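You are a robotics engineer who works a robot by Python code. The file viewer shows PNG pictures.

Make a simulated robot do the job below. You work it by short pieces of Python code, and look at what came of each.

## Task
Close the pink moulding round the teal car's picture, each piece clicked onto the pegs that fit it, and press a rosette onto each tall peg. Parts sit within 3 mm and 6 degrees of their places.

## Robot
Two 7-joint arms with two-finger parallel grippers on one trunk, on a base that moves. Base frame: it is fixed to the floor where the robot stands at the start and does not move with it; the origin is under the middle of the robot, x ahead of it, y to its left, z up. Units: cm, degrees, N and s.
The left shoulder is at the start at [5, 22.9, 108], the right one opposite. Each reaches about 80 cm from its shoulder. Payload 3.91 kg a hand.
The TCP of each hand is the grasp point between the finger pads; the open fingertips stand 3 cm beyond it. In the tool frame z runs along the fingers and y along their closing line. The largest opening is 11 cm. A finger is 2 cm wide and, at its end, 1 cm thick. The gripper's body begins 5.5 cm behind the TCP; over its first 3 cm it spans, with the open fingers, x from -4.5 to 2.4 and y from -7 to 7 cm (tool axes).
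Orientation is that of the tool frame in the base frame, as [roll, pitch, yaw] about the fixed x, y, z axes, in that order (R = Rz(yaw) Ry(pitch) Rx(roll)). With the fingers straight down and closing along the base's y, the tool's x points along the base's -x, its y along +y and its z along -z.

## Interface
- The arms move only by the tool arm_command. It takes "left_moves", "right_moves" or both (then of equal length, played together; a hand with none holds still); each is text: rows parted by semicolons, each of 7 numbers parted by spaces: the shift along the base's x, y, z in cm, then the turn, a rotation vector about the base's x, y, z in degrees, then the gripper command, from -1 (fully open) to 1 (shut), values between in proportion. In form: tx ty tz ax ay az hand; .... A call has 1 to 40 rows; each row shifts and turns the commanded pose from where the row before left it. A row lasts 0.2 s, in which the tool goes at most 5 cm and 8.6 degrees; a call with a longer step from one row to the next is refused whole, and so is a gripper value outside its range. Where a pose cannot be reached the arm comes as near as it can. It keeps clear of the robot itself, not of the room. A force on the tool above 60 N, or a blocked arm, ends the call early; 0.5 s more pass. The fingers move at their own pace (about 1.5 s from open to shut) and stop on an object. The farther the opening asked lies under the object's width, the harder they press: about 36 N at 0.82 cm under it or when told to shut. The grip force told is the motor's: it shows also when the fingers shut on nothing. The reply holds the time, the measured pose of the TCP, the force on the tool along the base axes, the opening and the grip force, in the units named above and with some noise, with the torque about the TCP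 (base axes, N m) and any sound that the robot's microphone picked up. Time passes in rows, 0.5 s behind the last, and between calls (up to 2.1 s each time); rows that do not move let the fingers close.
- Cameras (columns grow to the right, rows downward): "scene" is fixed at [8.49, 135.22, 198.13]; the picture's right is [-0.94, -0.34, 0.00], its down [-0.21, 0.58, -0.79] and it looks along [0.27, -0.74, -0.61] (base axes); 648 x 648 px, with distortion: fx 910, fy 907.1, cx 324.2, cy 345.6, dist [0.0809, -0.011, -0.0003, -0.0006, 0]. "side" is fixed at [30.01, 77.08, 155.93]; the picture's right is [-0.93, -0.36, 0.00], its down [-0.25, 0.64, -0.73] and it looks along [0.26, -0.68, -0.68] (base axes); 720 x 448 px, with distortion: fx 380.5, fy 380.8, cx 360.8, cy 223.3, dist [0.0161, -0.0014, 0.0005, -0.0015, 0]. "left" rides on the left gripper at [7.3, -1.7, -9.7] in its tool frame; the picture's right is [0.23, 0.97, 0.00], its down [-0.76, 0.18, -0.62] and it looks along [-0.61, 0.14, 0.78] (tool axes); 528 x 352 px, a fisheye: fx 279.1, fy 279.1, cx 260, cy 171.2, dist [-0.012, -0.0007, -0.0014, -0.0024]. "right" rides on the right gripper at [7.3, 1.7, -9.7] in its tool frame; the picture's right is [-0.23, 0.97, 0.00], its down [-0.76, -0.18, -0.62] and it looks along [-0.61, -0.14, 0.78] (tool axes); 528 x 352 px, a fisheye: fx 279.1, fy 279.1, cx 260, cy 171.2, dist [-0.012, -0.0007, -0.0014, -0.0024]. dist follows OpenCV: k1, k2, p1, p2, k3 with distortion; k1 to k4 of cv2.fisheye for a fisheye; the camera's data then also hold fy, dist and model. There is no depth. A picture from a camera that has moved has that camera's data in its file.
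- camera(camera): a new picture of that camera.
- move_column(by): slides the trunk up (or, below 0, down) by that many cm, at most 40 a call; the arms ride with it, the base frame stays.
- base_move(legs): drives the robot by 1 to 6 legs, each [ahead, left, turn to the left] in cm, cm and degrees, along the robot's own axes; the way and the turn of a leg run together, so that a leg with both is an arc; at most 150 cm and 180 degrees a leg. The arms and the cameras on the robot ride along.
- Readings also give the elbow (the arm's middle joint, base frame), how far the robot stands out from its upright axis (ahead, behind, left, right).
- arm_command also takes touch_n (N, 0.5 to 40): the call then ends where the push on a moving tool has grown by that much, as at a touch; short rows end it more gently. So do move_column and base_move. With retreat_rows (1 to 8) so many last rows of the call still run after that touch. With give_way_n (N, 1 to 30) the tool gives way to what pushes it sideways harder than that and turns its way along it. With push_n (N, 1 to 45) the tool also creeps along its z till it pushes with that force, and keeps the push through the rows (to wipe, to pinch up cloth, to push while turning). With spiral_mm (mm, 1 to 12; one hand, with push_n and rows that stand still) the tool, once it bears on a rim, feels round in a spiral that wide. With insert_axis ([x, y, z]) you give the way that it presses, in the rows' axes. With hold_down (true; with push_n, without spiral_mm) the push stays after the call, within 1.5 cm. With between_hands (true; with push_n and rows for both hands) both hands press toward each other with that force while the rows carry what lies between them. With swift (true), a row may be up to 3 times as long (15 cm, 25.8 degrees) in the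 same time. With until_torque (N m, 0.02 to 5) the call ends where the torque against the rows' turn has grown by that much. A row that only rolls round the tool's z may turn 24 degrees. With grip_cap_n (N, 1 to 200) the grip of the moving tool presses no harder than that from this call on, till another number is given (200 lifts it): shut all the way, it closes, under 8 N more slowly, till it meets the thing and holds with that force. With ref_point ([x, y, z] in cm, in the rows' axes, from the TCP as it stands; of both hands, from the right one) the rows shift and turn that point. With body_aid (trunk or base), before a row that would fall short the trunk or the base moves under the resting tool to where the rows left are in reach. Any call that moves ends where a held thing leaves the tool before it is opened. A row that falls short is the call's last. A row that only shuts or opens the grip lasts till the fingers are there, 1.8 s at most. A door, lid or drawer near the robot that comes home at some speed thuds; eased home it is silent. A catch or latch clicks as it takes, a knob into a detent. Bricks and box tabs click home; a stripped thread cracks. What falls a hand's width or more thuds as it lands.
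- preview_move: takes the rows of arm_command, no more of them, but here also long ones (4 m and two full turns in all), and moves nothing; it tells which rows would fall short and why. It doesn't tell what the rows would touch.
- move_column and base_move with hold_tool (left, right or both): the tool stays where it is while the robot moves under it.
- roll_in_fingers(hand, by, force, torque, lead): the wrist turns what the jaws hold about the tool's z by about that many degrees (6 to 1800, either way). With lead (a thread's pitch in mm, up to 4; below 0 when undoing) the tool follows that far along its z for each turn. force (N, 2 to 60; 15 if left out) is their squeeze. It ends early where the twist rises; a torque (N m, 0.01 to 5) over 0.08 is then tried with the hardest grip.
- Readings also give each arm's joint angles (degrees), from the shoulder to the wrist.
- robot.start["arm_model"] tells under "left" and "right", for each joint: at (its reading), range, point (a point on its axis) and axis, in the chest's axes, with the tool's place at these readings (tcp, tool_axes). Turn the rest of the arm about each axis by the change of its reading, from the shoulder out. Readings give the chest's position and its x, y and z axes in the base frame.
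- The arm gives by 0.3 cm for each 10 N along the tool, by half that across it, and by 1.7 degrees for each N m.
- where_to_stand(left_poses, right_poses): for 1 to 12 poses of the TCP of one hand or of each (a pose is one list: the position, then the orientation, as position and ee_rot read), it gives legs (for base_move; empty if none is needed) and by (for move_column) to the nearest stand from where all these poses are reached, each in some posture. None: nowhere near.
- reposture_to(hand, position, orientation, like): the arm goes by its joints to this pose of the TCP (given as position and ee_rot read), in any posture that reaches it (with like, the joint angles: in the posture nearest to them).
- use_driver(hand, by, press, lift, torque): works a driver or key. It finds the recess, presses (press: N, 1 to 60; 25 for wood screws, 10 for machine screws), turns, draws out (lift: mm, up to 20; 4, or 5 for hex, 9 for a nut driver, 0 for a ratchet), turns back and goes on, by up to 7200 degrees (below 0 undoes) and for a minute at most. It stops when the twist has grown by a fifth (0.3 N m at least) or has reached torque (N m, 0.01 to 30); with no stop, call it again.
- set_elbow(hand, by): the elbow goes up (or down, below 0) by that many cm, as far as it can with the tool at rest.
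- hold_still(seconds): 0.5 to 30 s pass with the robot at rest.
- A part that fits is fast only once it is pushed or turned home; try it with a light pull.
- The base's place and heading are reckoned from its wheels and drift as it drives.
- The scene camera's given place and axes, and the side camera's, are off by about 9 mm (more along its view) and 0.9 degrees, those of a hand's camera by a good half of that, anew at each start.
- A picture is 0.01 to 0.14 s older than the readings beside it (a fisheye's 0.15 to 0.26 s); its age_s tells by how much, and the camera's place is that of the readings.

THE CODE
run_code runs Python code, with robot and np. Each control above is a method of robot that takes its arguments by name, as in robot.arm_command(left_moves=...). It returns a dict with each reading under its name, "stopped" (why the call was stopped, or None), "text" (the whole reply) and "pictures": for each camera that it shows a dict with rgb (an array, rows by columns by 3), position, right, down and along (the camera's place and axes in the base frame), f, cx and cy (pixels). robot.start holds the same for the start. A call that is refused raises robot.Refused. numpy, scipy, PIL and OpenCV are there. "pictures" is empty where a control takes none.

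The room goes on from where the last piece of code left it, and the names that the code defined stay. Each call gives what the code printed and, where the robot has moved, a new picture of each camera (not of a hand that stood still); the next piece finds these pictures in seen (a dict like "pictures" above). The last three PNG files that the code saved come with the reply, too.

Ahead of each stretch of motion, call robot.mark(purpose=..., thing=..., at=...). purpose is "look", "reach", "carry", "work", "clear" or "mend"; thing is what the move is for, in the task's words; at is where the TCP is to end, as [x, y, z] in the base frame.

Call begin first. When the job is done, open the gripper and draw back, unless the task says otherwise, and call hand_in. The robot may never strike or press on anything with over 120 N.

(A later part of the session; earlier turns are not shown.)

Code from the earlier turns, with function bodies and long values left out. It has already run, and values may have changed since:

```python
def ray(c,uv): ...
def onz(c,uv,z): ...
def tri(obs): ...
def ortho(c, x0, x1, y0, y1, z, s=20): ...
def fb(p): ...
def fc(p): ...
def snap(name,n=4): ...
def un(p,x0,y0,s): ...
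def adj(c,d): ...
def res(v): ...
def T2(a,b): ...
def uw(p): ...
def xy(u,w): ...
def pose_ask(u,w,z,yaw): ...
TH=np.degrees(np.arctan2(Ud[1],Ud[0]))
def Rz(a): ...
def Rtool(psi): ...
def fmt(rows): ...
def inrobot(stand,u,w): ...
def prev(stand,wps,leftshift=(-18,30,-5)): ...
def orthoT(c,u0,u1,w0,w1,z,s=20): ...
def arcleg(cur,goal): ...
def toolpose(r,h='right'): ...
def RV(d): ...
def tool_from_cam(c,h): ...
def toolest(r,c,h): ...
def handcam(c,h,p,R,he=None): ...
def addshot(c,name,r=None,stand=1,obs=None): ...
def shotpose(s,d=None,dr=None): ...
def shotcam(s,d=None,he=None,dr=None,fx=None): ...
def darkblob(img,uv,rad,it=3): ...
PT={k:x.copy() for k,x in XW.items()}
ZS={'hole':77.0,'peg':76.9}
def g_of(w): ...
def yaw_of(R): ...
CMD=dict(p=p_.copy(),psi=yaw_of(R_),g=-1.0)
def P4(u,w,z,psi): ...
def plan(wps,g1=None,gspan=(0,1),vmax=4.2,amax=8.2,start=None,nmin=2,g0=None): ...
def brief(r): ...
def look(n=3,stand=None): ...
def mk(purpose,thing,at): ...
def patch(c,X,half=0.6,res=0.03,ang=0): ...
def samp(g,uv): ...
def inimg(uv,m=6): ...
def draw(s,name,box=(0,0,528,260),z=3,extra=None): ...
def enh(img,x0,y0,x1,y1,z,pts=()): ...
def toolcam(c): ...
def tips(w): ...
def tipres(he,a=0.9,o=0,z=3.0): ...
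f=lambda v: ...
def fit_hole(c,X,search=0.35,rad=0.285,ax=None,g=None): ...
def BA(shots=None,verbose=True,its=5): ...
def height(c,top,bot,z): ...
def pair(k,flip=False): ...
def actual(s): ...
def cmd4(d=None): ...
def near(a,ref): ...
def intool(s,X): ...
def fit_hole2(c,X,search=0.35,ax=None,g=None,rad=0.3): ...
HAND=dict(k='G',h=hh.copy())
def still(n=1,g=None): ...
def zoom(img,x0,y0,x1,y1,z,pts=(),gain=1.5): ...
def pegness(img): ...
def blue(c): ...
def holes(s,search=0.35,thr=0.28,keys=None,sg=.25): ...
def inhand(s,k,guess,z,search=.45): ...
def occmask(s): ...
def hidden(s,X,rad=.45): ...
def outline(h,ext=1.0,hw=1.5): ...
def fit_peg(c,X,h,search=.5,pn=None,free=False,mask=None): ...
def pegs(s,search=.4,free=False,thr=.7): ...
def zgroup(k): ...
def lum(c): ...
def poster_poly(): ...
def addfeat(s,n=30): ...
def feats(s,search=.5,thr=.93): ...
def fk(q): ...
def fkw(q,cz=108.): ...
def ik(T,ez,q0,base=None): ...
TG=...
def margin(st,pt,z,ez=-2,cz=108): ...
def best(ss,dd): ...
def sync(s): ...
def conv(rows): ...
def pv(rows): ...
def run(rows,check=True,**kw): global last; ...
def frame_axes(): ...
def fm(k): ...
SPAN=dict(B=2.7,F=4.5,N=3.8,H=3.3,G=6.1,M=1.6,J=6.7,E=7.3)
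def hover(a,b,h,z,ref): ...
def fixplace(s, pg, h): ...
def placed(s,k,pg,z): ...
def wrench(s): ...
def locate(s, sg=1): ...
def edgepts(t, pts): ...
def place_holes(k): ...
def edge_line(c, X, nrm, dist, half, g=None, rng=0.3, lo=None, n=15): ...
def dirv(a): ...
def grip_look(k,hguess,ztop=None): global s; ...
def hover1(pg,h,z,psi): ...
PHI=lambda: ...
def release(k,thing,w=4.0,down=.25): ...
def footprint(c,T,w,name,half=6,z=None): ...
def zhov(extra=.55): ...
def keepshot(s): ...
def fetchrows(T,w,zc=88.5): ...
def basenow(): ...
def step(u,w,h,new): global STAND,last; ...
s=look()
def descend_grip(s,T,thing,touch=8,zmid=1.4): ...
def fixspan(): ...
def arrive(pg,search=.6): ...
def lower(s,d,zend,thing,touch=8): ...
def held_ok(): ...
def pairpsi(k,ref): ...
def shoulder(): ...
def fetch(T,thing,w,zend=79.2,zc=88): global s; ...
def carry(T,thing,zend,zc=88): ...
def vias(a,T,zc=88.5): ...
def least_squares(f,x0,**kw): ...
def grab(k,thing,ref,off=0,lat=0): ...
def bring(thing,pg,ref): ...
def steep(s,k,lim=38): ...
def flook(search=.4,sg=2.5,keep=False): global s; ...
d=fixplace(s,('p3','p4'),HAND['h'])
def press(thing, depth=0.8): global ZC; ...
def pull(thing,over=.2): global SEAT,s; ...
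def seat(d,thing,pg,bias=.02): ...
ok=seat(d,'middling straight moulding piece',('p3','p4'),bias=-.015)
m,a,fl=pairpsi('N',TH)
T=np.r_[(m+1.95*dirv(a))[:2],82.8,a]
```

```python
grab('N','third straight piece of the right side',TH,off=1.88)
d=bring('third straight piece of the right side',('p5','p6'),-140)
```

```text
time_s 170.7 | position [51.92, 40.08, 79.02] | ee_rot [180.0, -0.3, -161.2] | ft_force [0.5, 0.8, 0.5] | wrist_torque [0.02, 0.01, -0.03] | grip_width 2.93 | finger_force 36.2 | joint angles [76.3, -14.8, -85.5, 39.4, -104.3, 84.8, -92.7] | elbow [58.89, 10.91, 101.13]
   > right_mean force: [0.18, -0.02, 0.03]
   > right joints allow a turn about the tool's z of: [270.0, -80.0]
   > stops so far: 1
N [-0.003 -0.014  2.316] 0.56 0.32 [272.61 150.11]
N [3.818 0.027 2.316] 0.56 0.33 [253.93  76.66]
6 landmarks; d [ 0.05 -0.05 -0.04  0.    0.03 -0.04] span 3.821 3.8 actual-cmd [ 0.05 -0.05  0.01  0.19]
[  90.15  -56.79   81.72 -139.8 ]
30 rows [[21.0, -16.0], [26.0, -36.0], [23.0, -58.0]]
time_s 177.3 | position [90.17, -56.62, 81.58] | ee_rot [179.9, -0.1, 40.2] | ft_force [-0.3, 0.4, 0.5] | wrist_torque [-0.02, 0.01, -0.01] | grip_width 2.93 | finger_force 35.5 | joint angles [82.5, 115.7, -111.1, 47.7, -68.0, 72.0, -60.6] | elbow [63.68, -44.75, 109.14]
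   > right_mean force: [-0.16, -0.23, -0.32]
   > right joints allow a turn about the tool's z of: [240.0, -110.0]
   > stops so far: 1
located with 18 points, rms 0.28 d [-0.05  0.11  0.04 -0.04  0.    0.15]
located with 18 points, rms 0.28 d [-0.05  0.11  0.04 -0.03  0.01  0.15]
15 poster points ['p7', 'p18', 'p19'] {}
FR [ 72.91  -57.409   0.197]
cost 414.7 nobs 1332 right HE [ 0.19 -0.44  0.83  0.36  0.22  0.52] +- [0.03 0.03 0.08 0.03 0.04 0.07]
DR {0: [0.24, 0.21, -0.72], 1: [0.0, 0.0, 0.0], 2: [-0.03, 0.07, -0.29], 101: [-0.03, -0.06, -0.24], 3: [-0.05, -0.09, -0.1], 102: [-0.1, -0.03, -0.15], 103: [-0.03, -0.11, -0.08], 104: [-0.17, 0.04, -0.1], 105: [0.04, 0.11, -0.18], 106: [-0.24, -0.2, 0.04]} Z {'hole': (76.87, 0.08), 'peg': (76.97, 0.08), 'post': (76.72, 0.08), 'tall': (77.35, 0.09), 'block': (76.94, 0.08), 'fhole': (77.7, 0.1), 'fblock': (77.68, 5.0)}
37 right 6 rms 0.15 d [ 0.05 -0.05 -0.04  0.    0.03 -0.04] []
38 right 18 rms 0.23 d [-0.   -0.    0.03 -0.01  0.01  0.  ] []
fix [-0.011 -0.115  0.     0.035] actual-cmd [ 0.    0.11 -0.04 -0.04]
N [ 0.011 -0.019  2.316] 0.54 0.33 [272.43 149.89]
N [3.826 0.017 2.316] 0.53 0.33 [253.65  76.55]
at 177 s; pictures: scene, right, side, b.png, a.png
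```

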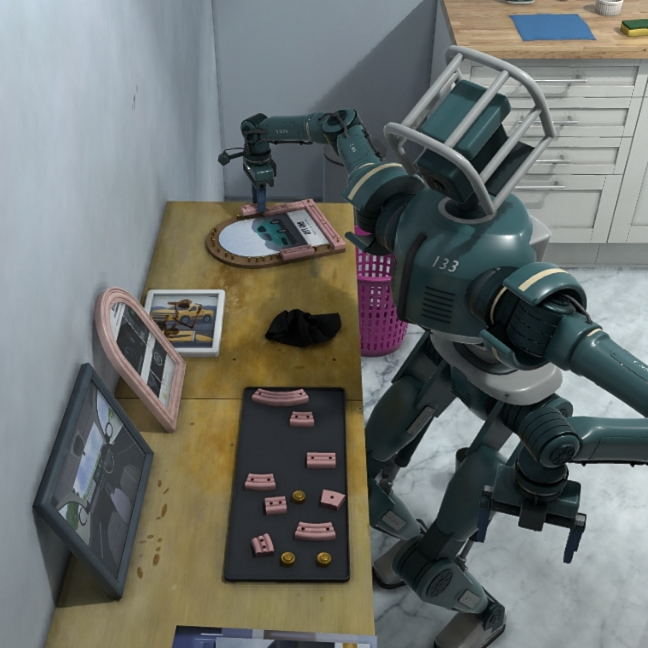

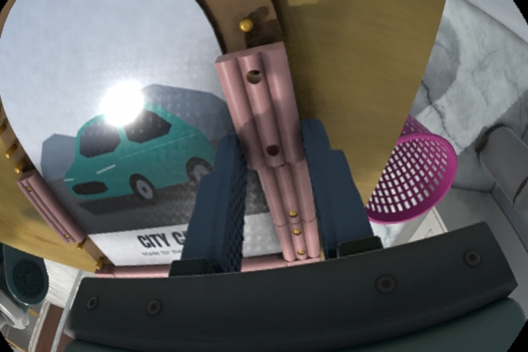

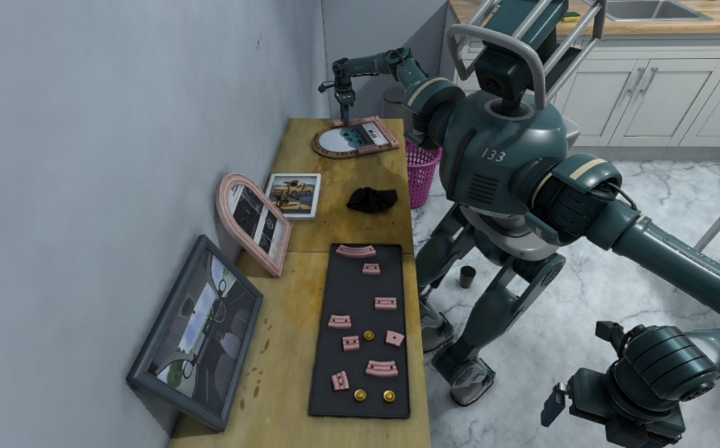

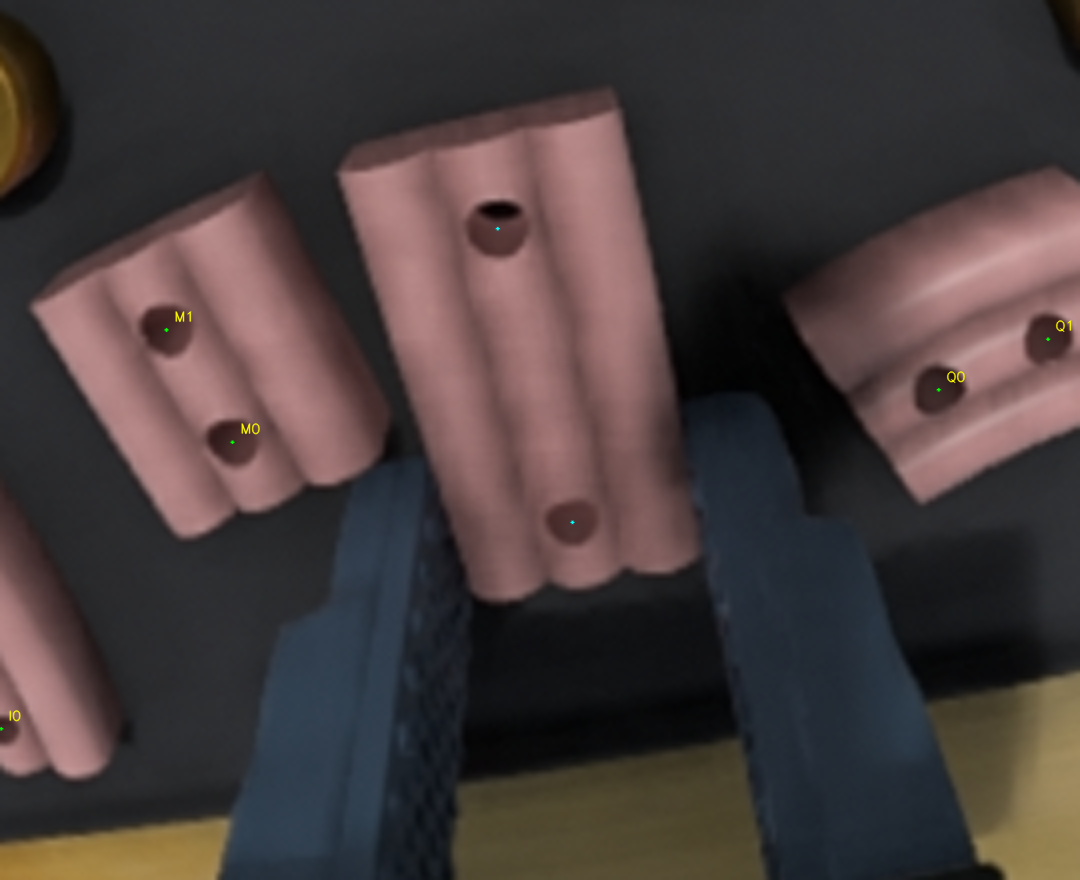

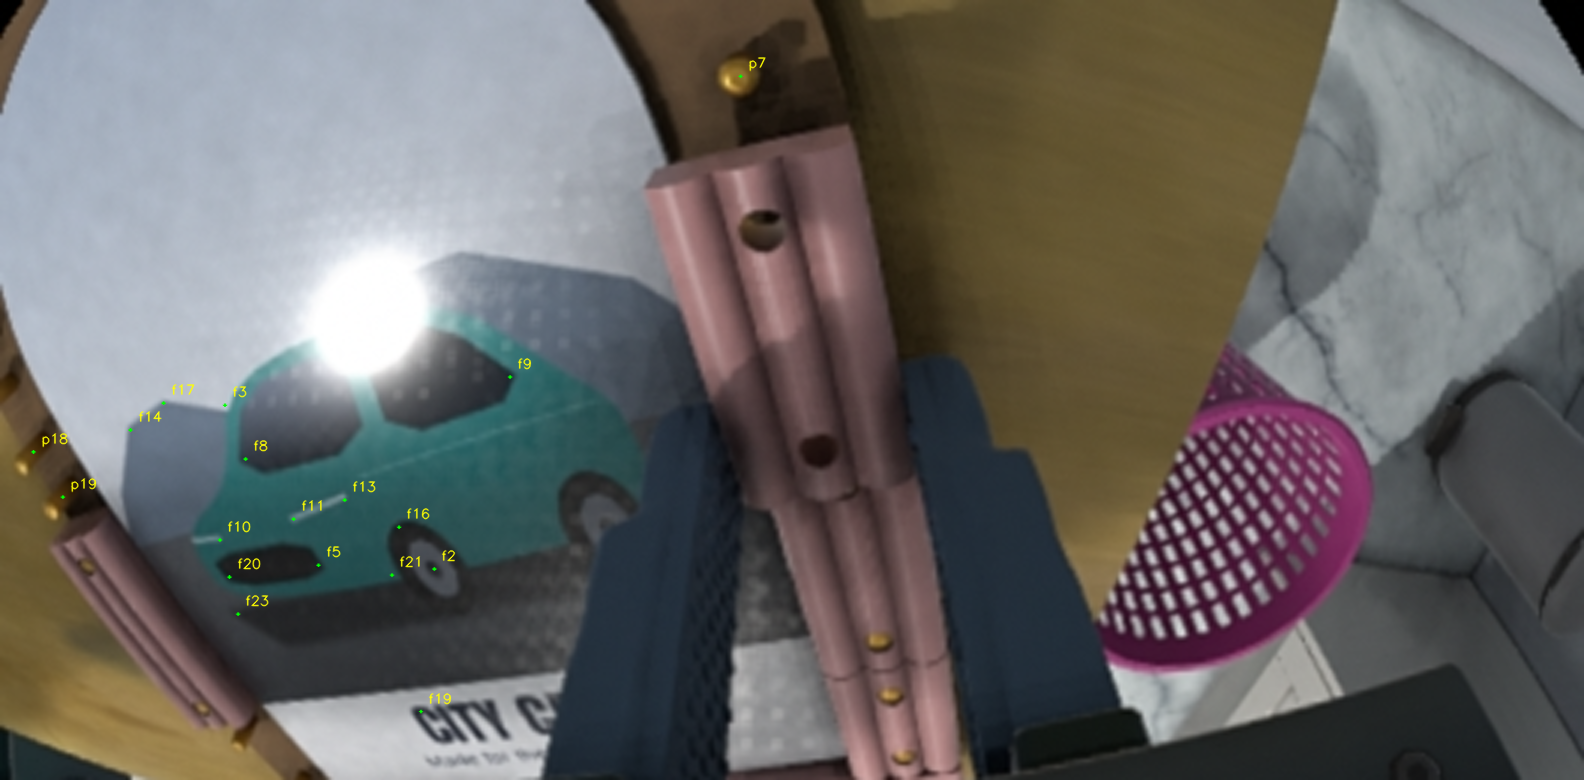

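```python
import inspect
print(d, cmd4())
ok=seat(d,'third straight piece of the right side',('p5','p6'),bias=-.015)
print(ok)
```

```text
[-0.01074557 -0.11547853  0.          0.03542432] [  90.15343616  -56.79105905   81.71628946 -139.8018677 ]
time_s 179.2 | position [90.3, -56.55, 80.51] | ee_rot [179.9, -0.1, 40.2] | ft_force [0.2, 0.7, 0.5] | wrist_torque [0.02, 0.01, 0.01] | grip_width 2.93 | finger_force 36.1 | joint angles [84.1, 115.0, -114.0, 46.6, -67.0, 70.8, -61.3] | elbow [64.14, -44.37, 108.49]
   > right joints allow a turn about the tool's z of: [250.0, -110.0]
   > stops so far: 1
   > stopped in row 7 (right hand): the force on the tool changed by as much as was asked; the commanded pose now lies on the row's line, as far along as the tool got
located with 17 points, rms 0.29 d [-0.08  0.03 -0.04 -0.    0.07  0.05]
located with 17 points, rms 0.28 d [-0.08  0.03 -0.04 -0.    0.07  0.05]
15 poster points ['p7', 'p19'] {}
lowered to 80.63 (wanted 80.12) fix [ 0.008 -0.036  0.     0.067]
NOT DOWN
F tool [ 0.6 -0.4 -0.5] contact at x,y [-2.58 -1.92]
False
at 179 s; pictures: scene, right, side, a.png
```

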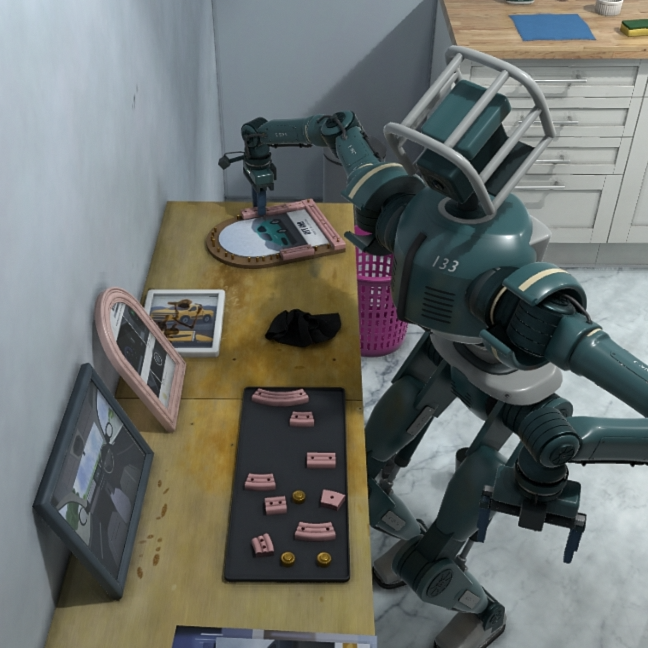

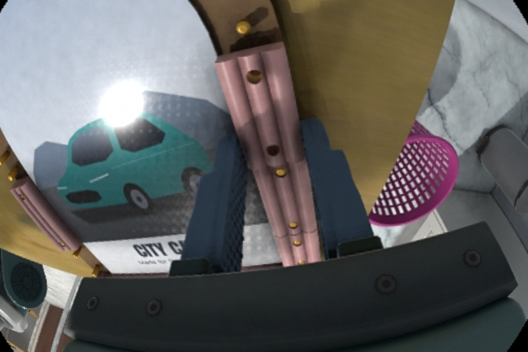

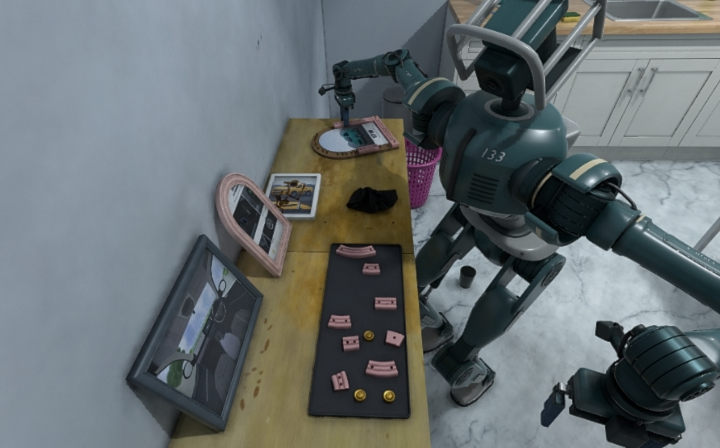

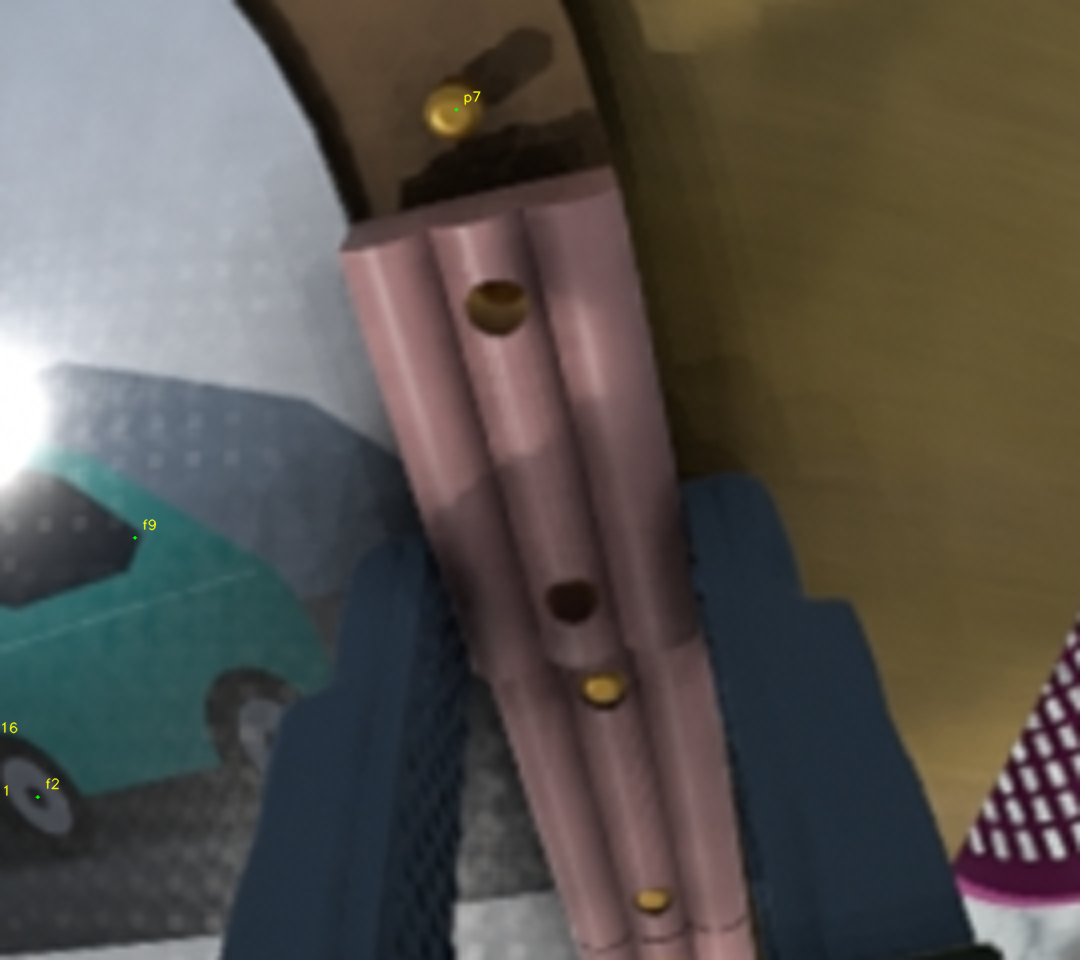

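```python
print(cmd4(),actual(s), fixplace(s,('p5','p6'),HAND['h']))
```

```text
[  90.15648734  -56.78216288   80.11605506 -139.80319413] [  90.13879705  -56.75809027   80.62516675 -139.87050967] [ 0.00767344 -0.03586425  0.          0.0673164 ]
at 179 s; pictures: none, as the robot has not moved
```

```python
d=fixplace(s,('p5','p6'),HAND['h'])
ok=seat(d,'third straight piece of the right side',('p5','p6'),bias=-.015)
print(ok)
```

```text
time_s 180.7 | position [90.19, -56.52, 79.95] | ee_rot [179.9, -0.2, 40.2] | ft_force [-0.2, -0.2, -0.6] | wrist_torque [0.01, -0.01, 0.02] | grip_width 2.93 | finger_force 36.5 | joint angles [85.1, 114.6, -115.5, 46.1, -66.6, 70.2, -61.5] | elbow [64.22, -44.33, 108.41]
   > right joints allow a turn about the tool's z of: [250.0, -110.0]
   > stops so far: 1
located with 17 points, rms 0.28 d [ 0.02  0.05  0.11  0.15  0.07 -0.02]
located with 17 points, rms 0.29 d [ 0.02  0.05  0.11  0.14  0.07 -0.02]
15 poster points ['p7', 'p19'] {}
lowered to 80.14 (wanted 80.12) fix [-0.001 -0.036  0.     0.134]
time_s 181.9 | position [90.36, -56.57, 79.87] | ee_rot [179.8, -0.3, 40.1] | ft_force [1.3, -1.1, 17.2] | wrist_torque [0.07, 0.15, 0.08] | grip_width 2.93 | finger_force 35.6 | joint angles [86.2, 113.9, -117.1, 44.6, -65.9, 70.2, -62.4] | elbow [64.67, -44.66, 108.11]
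   > right_mean force: [1.77, -1.18, 18.73]
   > right joints allow a turn about the tool's z of: [250.0, -110.0]
   > heard: snap
   > stops so far: 1
located with 18 points, rms 0.35 d [-0.06  0.03 -0.01  0.08  0.06 -0.  ]
located with 18 points, rms 0.35 d [-0.06  0.03 -0.01  0.08  0.06 -0.  ]
16 poster points ['p7', 'p19'] {}
F tool [  0.4   1.7 -17.2] contact at x,y [-0.47 -1.17]
top of the piece at 77.65
time_s 183.2 | position [90.35, -56.57, 79.9] | ee_rot [179.8, -0.2, 40.1] | ft_force [1.1, 0.6, -5.9] | wrist_torque [0.02, -0.08, -0.03] | grip_width 2.93 | finger_force 36.1 | joint angles [84.9, 114.6, -115.7, 46.2, -66.3, 70.0, -61.6] | elbow [64.28, -44.69, 108.59]
   > right_mean force: [1.18, 0.1, -4.93]
   > right joints allow a turn about the tool's z of: [250.0, -110.0]
   > stops so far: 1
located with 18 points, rms 0.35 d [-0.03  0.08  0.01  0.08  0.09  0.06]
located with 18 points, rms 0.34 d [-0.03  0.08  0.01  0.08  0.09  0.06]
16 poster points ['p7', 'p19'] {}
hand rose -0.02 by the readings, 0.00 against the board
pull -4.93
True
at 183 s; pictures: scene, right, side, b.png
```

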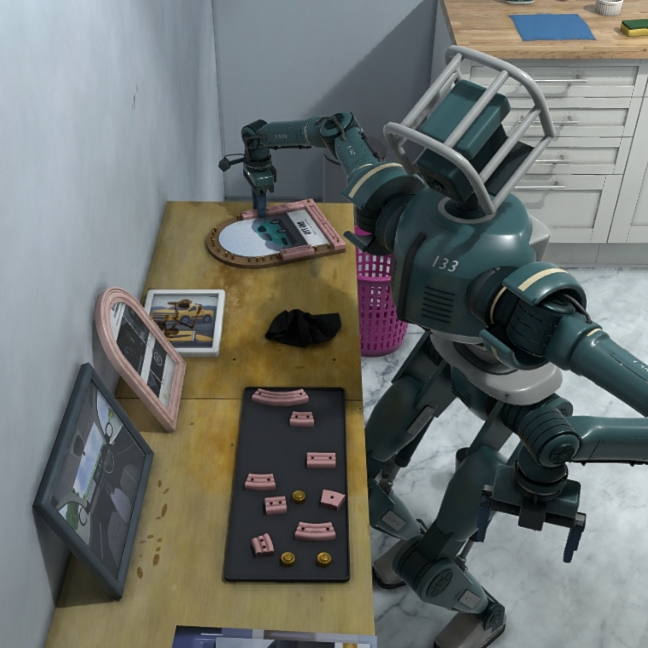

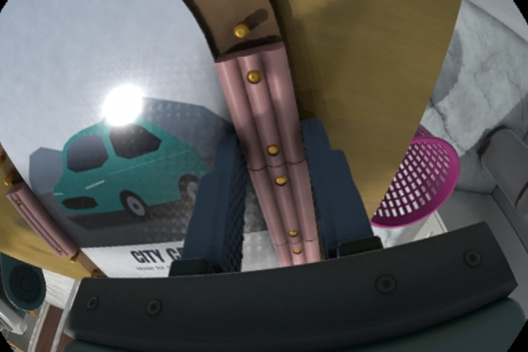

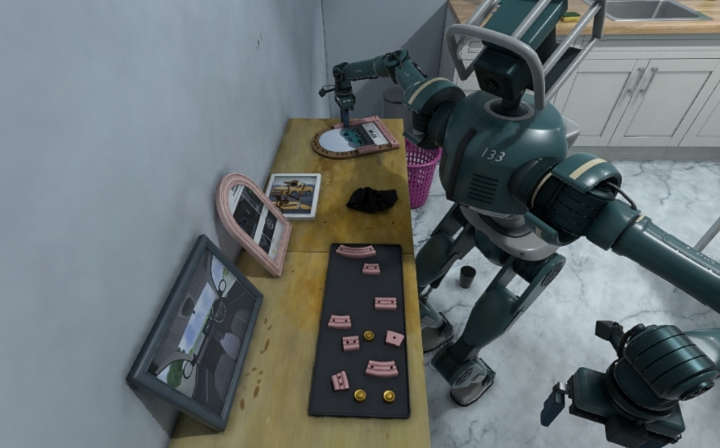

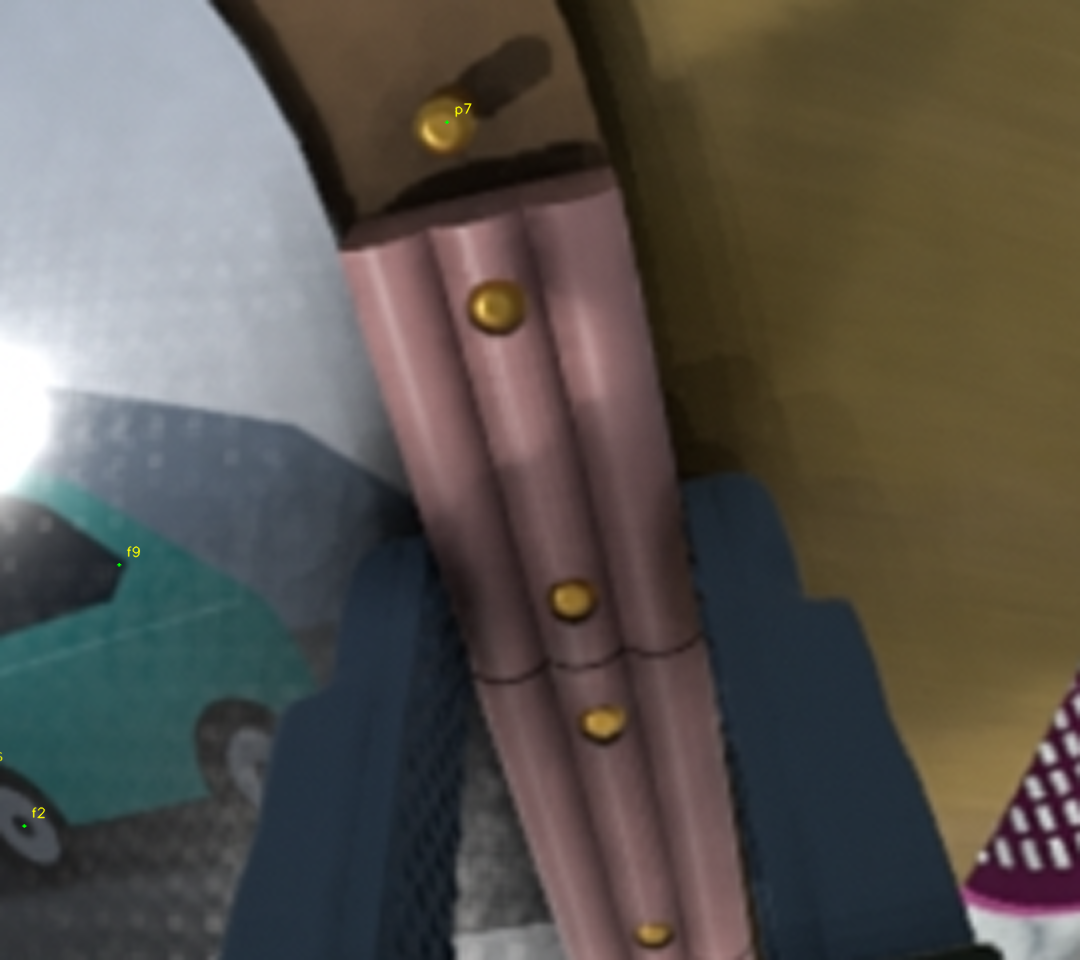

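```python
for i in range(25):
    k='p%d'%i
    try: print(k,np.round(uw(fm(k)),2),end=' | ')
    except Exception as e: print(k,'-',end=' | ')
print()
for k in 'MACIOQH':
    a,b=TG[k]; dd=fm(a)-fm(b)
    m,an=pair(k)[:2]
    print(k,TG[k],'span',SPAN.get(k),'pegs',round(np.linalg.norm(dd[:2]),3),'dir a-b (table)',round(np.degrees(np.arctan2(dd[1],dd[0]))-TH,1),'tray',np.round(uw(m),2),round(an-TH,1))
print(SPAN, [k for k in PT])
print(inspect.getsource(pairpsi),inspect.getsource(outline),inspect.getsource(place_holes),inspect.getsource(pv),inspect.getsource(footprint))
```

```text
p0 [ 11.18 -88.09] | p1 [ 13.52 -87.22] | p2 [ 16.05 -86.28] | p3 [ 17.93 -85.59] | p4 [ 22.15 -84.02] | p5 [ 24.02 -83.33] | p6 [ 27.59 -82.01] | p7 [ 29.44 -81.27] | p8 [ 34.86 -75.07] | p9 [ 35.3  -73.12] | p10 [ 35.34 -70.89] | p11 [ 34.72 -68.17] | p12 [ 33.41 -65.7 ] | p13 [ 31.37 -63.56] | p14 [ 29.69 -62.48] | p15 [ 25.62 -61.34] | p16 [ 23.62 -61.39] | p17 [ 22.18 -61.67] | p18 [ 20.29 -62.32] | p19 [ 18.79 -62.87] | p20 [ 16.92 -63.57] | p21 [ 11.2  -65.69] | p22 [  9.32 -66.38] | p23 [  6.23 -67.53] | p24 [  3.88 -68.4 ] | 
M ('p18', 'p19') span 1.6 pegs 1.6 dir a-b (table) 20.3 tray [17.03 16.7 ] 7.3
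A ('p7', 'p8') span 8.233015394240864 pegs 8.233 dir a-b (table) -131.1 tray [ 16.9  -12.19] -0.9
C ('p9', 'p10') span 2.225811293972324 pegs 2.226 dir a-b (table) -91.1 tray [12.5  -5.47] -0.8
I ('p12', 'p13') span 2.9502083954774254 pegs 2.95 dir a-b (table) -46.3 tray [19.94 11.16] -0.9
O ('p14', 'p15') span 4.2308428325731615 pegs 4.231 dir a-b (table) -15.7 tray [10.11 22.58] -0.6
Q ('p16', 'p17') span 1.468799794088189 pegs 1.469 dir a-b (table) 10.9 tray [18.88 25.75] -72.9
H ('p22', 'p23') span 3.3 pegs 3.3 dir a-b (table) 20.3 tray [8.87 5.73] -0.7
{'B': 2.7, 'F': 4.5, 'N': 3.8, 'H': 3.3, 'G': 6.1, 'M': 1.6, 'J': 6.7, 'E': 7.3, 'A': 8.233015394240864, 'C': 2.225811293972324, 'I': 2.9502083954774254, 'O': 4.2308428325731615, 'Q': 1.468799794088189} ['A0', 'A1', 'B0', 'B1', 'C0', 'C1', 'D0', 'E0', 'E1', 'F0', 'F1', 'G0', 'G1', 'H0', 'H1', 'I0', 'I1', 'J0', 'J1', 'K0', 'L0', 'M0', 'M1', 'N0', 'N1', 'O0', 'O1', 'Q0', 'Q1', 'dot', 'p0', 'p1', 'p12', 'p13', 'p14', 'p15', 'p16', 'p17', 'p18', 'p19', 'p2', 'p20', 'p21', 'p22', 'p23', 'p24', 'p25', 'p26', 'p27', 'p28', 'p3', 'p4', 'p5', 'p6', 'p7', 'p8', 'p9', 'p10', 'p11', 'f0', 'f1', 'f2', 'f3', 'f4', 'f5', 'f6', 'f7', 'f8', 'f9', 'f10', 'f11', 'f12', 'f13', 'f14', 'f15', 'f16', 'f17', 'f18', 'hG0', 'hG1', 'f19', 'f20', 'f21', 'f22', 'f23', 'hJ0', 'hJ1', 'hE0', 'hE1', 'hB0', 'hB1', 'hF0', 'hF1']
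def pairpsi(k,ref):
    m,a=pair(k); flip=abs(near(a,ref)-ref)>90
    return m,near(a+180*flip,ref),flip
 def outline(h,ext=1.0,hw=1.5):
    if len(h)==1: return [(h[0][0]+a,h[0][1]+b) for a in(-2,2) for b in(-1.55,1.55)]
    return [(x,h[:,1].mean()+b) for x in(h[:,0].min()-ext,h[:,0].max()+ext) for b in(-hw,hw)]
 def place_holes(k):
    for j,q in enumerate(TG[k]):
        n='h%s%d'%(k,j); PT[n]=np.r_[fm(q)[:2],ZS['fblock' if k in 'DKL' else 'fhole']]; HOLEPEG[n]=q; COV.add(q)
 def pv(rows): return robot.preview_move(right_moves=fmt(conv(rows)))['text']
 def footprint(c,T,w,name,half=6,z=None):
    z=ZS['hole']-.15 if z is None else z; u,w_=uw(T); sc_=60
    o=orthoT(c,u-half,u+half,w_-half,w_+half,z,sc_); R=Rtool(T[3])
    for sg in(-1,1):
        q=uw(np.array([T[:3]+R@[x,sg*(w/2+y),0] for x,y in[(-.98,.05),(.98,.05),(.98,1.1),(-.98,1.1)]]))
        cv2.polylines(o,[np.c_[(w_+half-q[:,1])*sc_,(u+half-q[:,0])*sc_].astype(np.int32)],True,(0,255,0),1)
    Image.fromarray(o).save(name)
at 183 s; pictures: none, as the robot has not moved
```

```python
def chain(wps,start=None):
    pts=np.array([cmd4() if start is None else start]+[np.array(w,float) for w in wps]); D=np.diff(pts,axis=0)
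    return [[*d_[:3],0,0,d_[3],CMD['g']] for d_ in D]
def trial(Tp,Tq):
    a=cmd4(); w=[a+[0,0,3.5,0]]+vias(a,Tp,88)+[Tp,Tp-[0,0,3.6,0],Tp]+vias(Tp,Tq,88)+[Tq,np.r_[Tq[:2],79.2,Tq[3]]]
    return pv(chain(w))
m,a_,fl=pairpsi('M',TH); Tp=np.r_[m[:2],82.8,a_]
h=np.array([[-.8,0,2.3],[.8,0,2.3]]); Tq=hover('p19','p18',h,81.7,-140)
print(np.round(Tp,1),np.round(Tq,1)); print(trial(Tp,Tq))
```

```text
[50.6 35.4 82.8 26.5] [  79.1  -38.7   81.7 -140.4]
every row is in reach
at 183 s; pictures: scene, side
```

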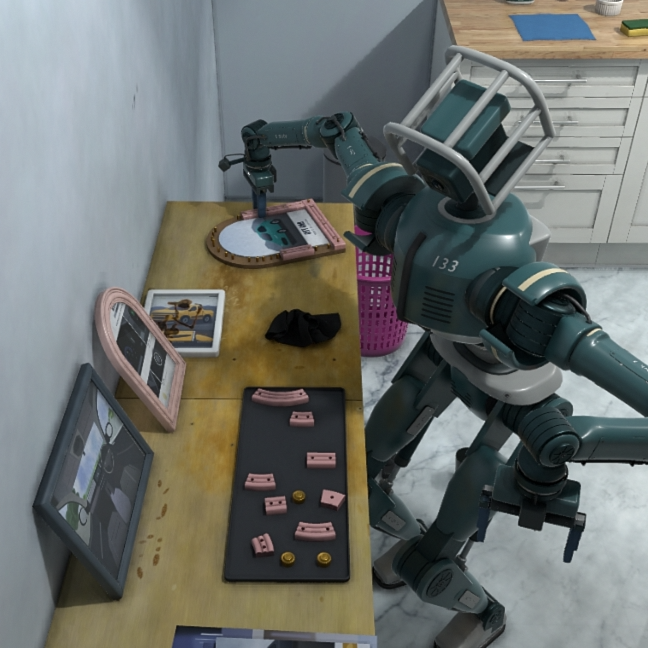

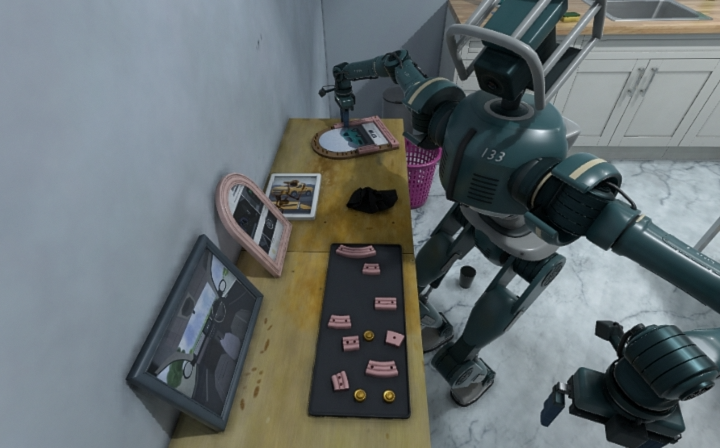

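```python
release('N','third straight piece of the right side',3.7,.2)
fetch(Tp,'short straight piece of the left side',4.3)
m,a_,fl=pairpsi('M',TH); footprint(s['c'],np.r_[m[:2],79,a_],4.3,'a.png'); print(np.round(uw(m),2),a_-TH)
```

```text
time_s 183.9 | position [90.19, -56.59, 79.89] | ee_rot [179.8, -0.2, 40.0] | ft_force [0.9, -0.5, -0.3] | wrist_torque [-0.03, -0.01, -0.03] | grip_width 3.73 | finger_force 0.1 | joint angles [85.2, 114.5, -116.1, 45.7, -66.1, 70.1, -61.8] | elbow [64.15, -44.61, 108.25]
   > right joints allow a turn about the tool's z of: [250.0, -110.0]
   > stops so far: 1
29 rows [[22.0, -58.0], [26.0, -36.0], [20.0, -16.0]]
time_s 190.2 | position [50.36, 35.41, 82.69] | ee_rot [179.9, -0.3, -153.5] | ft_force [-0.1, 0.2, 0.2] | wrist_torque [0.0, 0.01, 0.02] | grip_width 4.33 | finger_force 0.0 | joint angles [77.2, -4.1, -83.1, 65.0, -104.6, 91.5, -86.5] | elbow [63.93, 8.52, 101.68]
   > right_mean force: [-0.35, -0.14, 0.36]
   > right joints allow a turn about the tool's z of: [280.0, -80.0]
   > stops so far: 1
{'H0': (0.57, [-0.07, -0.02]), 'I1': (0.59, [-0.04, -0.04]), 'M0': (0.52, [-0.03, -0.02]), 'M1': (0.53, [-0.05, -0.03]), 'O0': (0.57, [-0.08, -0.03]), 'Q0': (0.52, [-0.05, 0.0]), 'Q1': (0.56, [-0.06, 0.01])}
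FR [ 72.913 -57.408   0.202]
cost 421.1 nobs 1346 right HE [ 0.19 -0.44  0.83  0.37  0.23  0.52] +- [0.03 0.03 0.08 0.03 0.04 0.07]
DR {0: [0.24, 0.22, -0.73], 1: [0.0, 0.0, 0.0], 2: [-0.03, 0.07, -0.29], 101: [-0.03, -0.06, -0.24], 3: [-0.05, -0.08, -0.11], 102: [-0.1, -0.03, -0.14], 103: [-0.02, -0.11, -0.08], 104: [-0.16, 0.04, -0.1], 105: [0.04, 0.11, -0.18], 106: [-0.23, -0.2, 0.04]} Z {'hole': (76.87, 0.08), 'peg': (76.97, 0.08), 'post': (76.72, 0.08), 'tall': (77.34, 0.09), 'block': (76.94, 0.08), 'fhole': (77.7, 0.1), 'fblock': (77.68, 5.0)}
38 right 18 rms 0.23 d [-0.   -0.    0.03 -0.01  0.01  0.  ] []
39 right 7 rms 0.19 d [ 0.06  0.03 -0.03 -0.05  0.02  0.  ] []
[17.03 16.7 ] 7.287176235034501
at 190 s; pictures: scene, right, side, b.png, a.png
```

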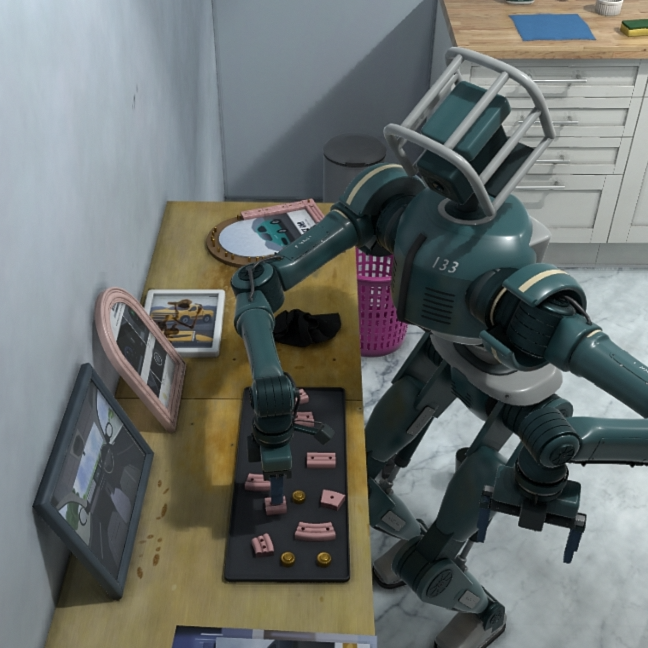

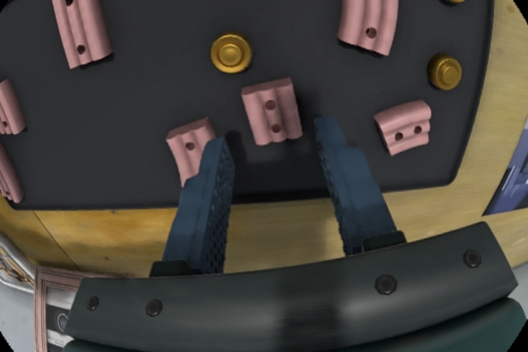

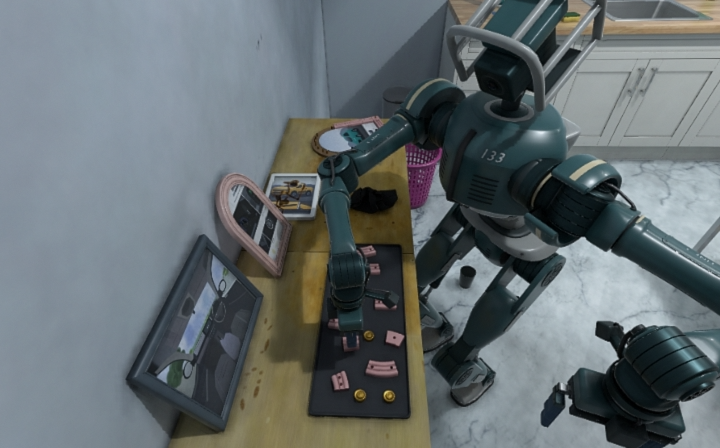

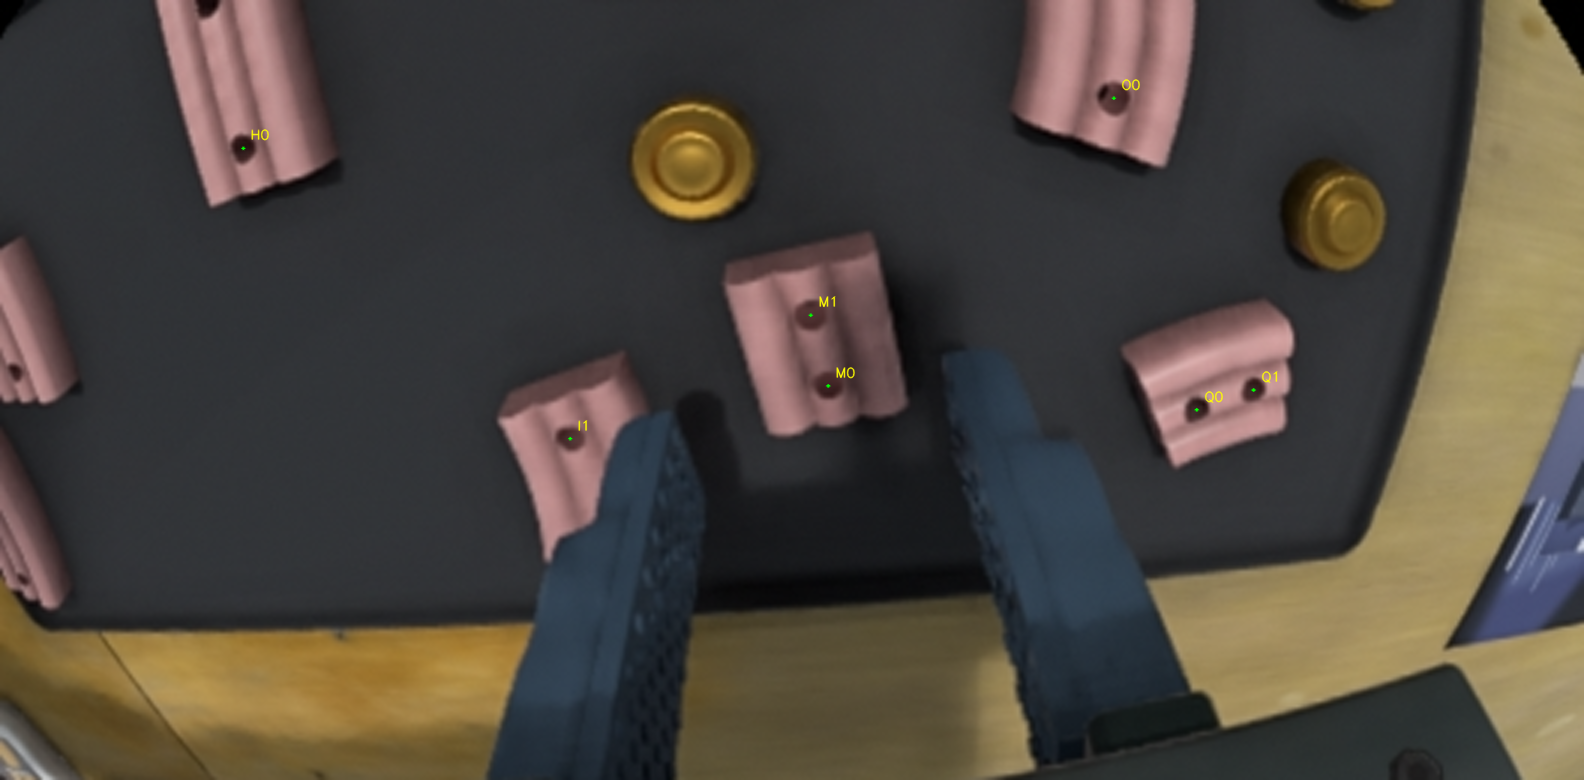

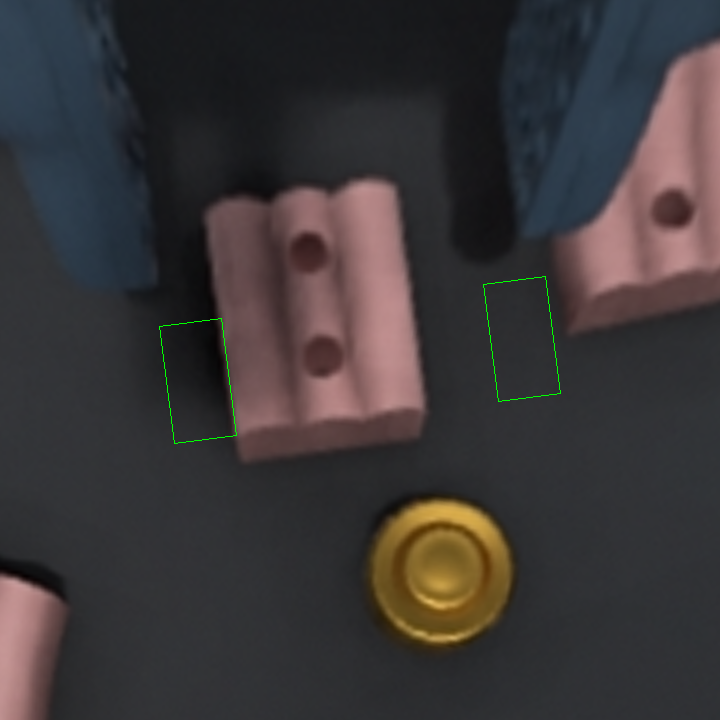

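```python
thing='short straight piece of the left side'
grab('M',thing,TH,0.3,0)
d=bring(thing,('p19','p18'),-140)
```

```text
time_s 192.8 | position [50.7, 35.61, 79.14] | ee_rot [-180.0, -0.3, -153.1] | ft_force [0.2, -0.3, 0.4] | wrist_torque [0.04, 0.02, -0.01] | grip_width 2.95 | finger_force 36.3 | joint angles [74.3, -4.9, -85.4, 61.5, -106.3, 87.7, -89.0] | elbow [63.4, 8.46, 99.82]
   > right_mean force: [0.0, -0.09, 0.31]
   > right joints allow a turn about the tool's z of: [280.0, -80.0]
   > stops so far: 1
M [-0.485 -0.014  2.35 ] 0.51 0.32 [274.63 157.51]
M [ 1.113 -0.007  2.35 ] 0.44 0.32 [267.62 130.26]
5 landmarks; d [ 0.04  0.08  0.05 -0.    0.04 -0.07] span 1.597 1.6 actual-cmd [0.03 0.04 0.05 0.23]
[  78.86  -38.88   81.75 -140.18]
25 rows [[20.0, -16.0], [26.0, -36.0], [22.0, -54.0]]
time_s 198.3 | position [78.87, -38.67, 81.59] | ee_rot [179.8, -0.2, 39.9] | ft_force [0.3, -0.4, 0.3] | wrist_torque [0.04, -0.02, 0.01] | grip_width 2.95 | finger_force 35.9 | joint angles [66.8, 136.2, -101.3, 111.8, -83.6, 58.4, -16.0] | elbow [54.38, -47.32, 116.22]
   > right_mean force: [0.43, -0.06, -0.81]
   > right joints allow a turn about the tool's z of: [190.0, -150.0]
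   > stops so far: 1
located with 20 points, rms 0.68 d [-0.01  0.06 -0.06  0.01  0.08 -0.11]
located with 20 points, rms 0.68 d [-0.01  0.06 -0.06  0.01  0.09 -0.1 ]
18 poster points ['p16', 'p17'] {}
FR [ 72.908 -57.412   0.213]
cost 455.0 nobs 1396 right HE [ 0.19 -0.44  0.82  0.37  0.22  0.52] +- [0.03 0.03 0.08 0.03 0.04 0.07]
DR {0: [0.24, 0.22, -0.73], 1: [0.0, 0.0, 0.0], 2: [-0.03, 0.07, -0.29], 101: [-0.03, -0.05, -0.25], 3: [-0.05, -0.07, -0.11], 102: [-0.1, -0.02, -0.15], 103: [-0.03, -0.12, -0.07], 104: [-0.16, 0.05, -0.11], 105: [0.06, 0.14, -0.2], 106: [-0.22, -0.18, 0.03], 107: [-0.0, 0.12, -0.21]} Z {'hole': (76.88, 0.08), 'peg': (76.97, 0.08), 'post': (76.72, 0.08), 'tall': (77.35, 0.09), 'block': (76.95, 0.08), 'fhole': (77.71, 0.1), 'fblock': (77.68, 5.0)}
40 right 5 rms 0.07 d [ 0.04  0.08  0.05 -0.    0.05 -0.07] []
41 right 20 rms 0.53 d [-0.    0.   -0.05  0.02  0.03 -0.  ] [('p17', 2.2)]
fix [ 0.006 -0.045  0.     0.105] actual-cmd [-0.03  0.05 -0.11 -0.09]
M [-0.489 -0.01   2.35 ] 0.56 0.32 [274.75 157.56]
M [ 1.13 -0.01  2.35] 0.53 0.32 [267.5  129.95]
at 198 s; pictures: scene, right, side, b.png, a.png
```

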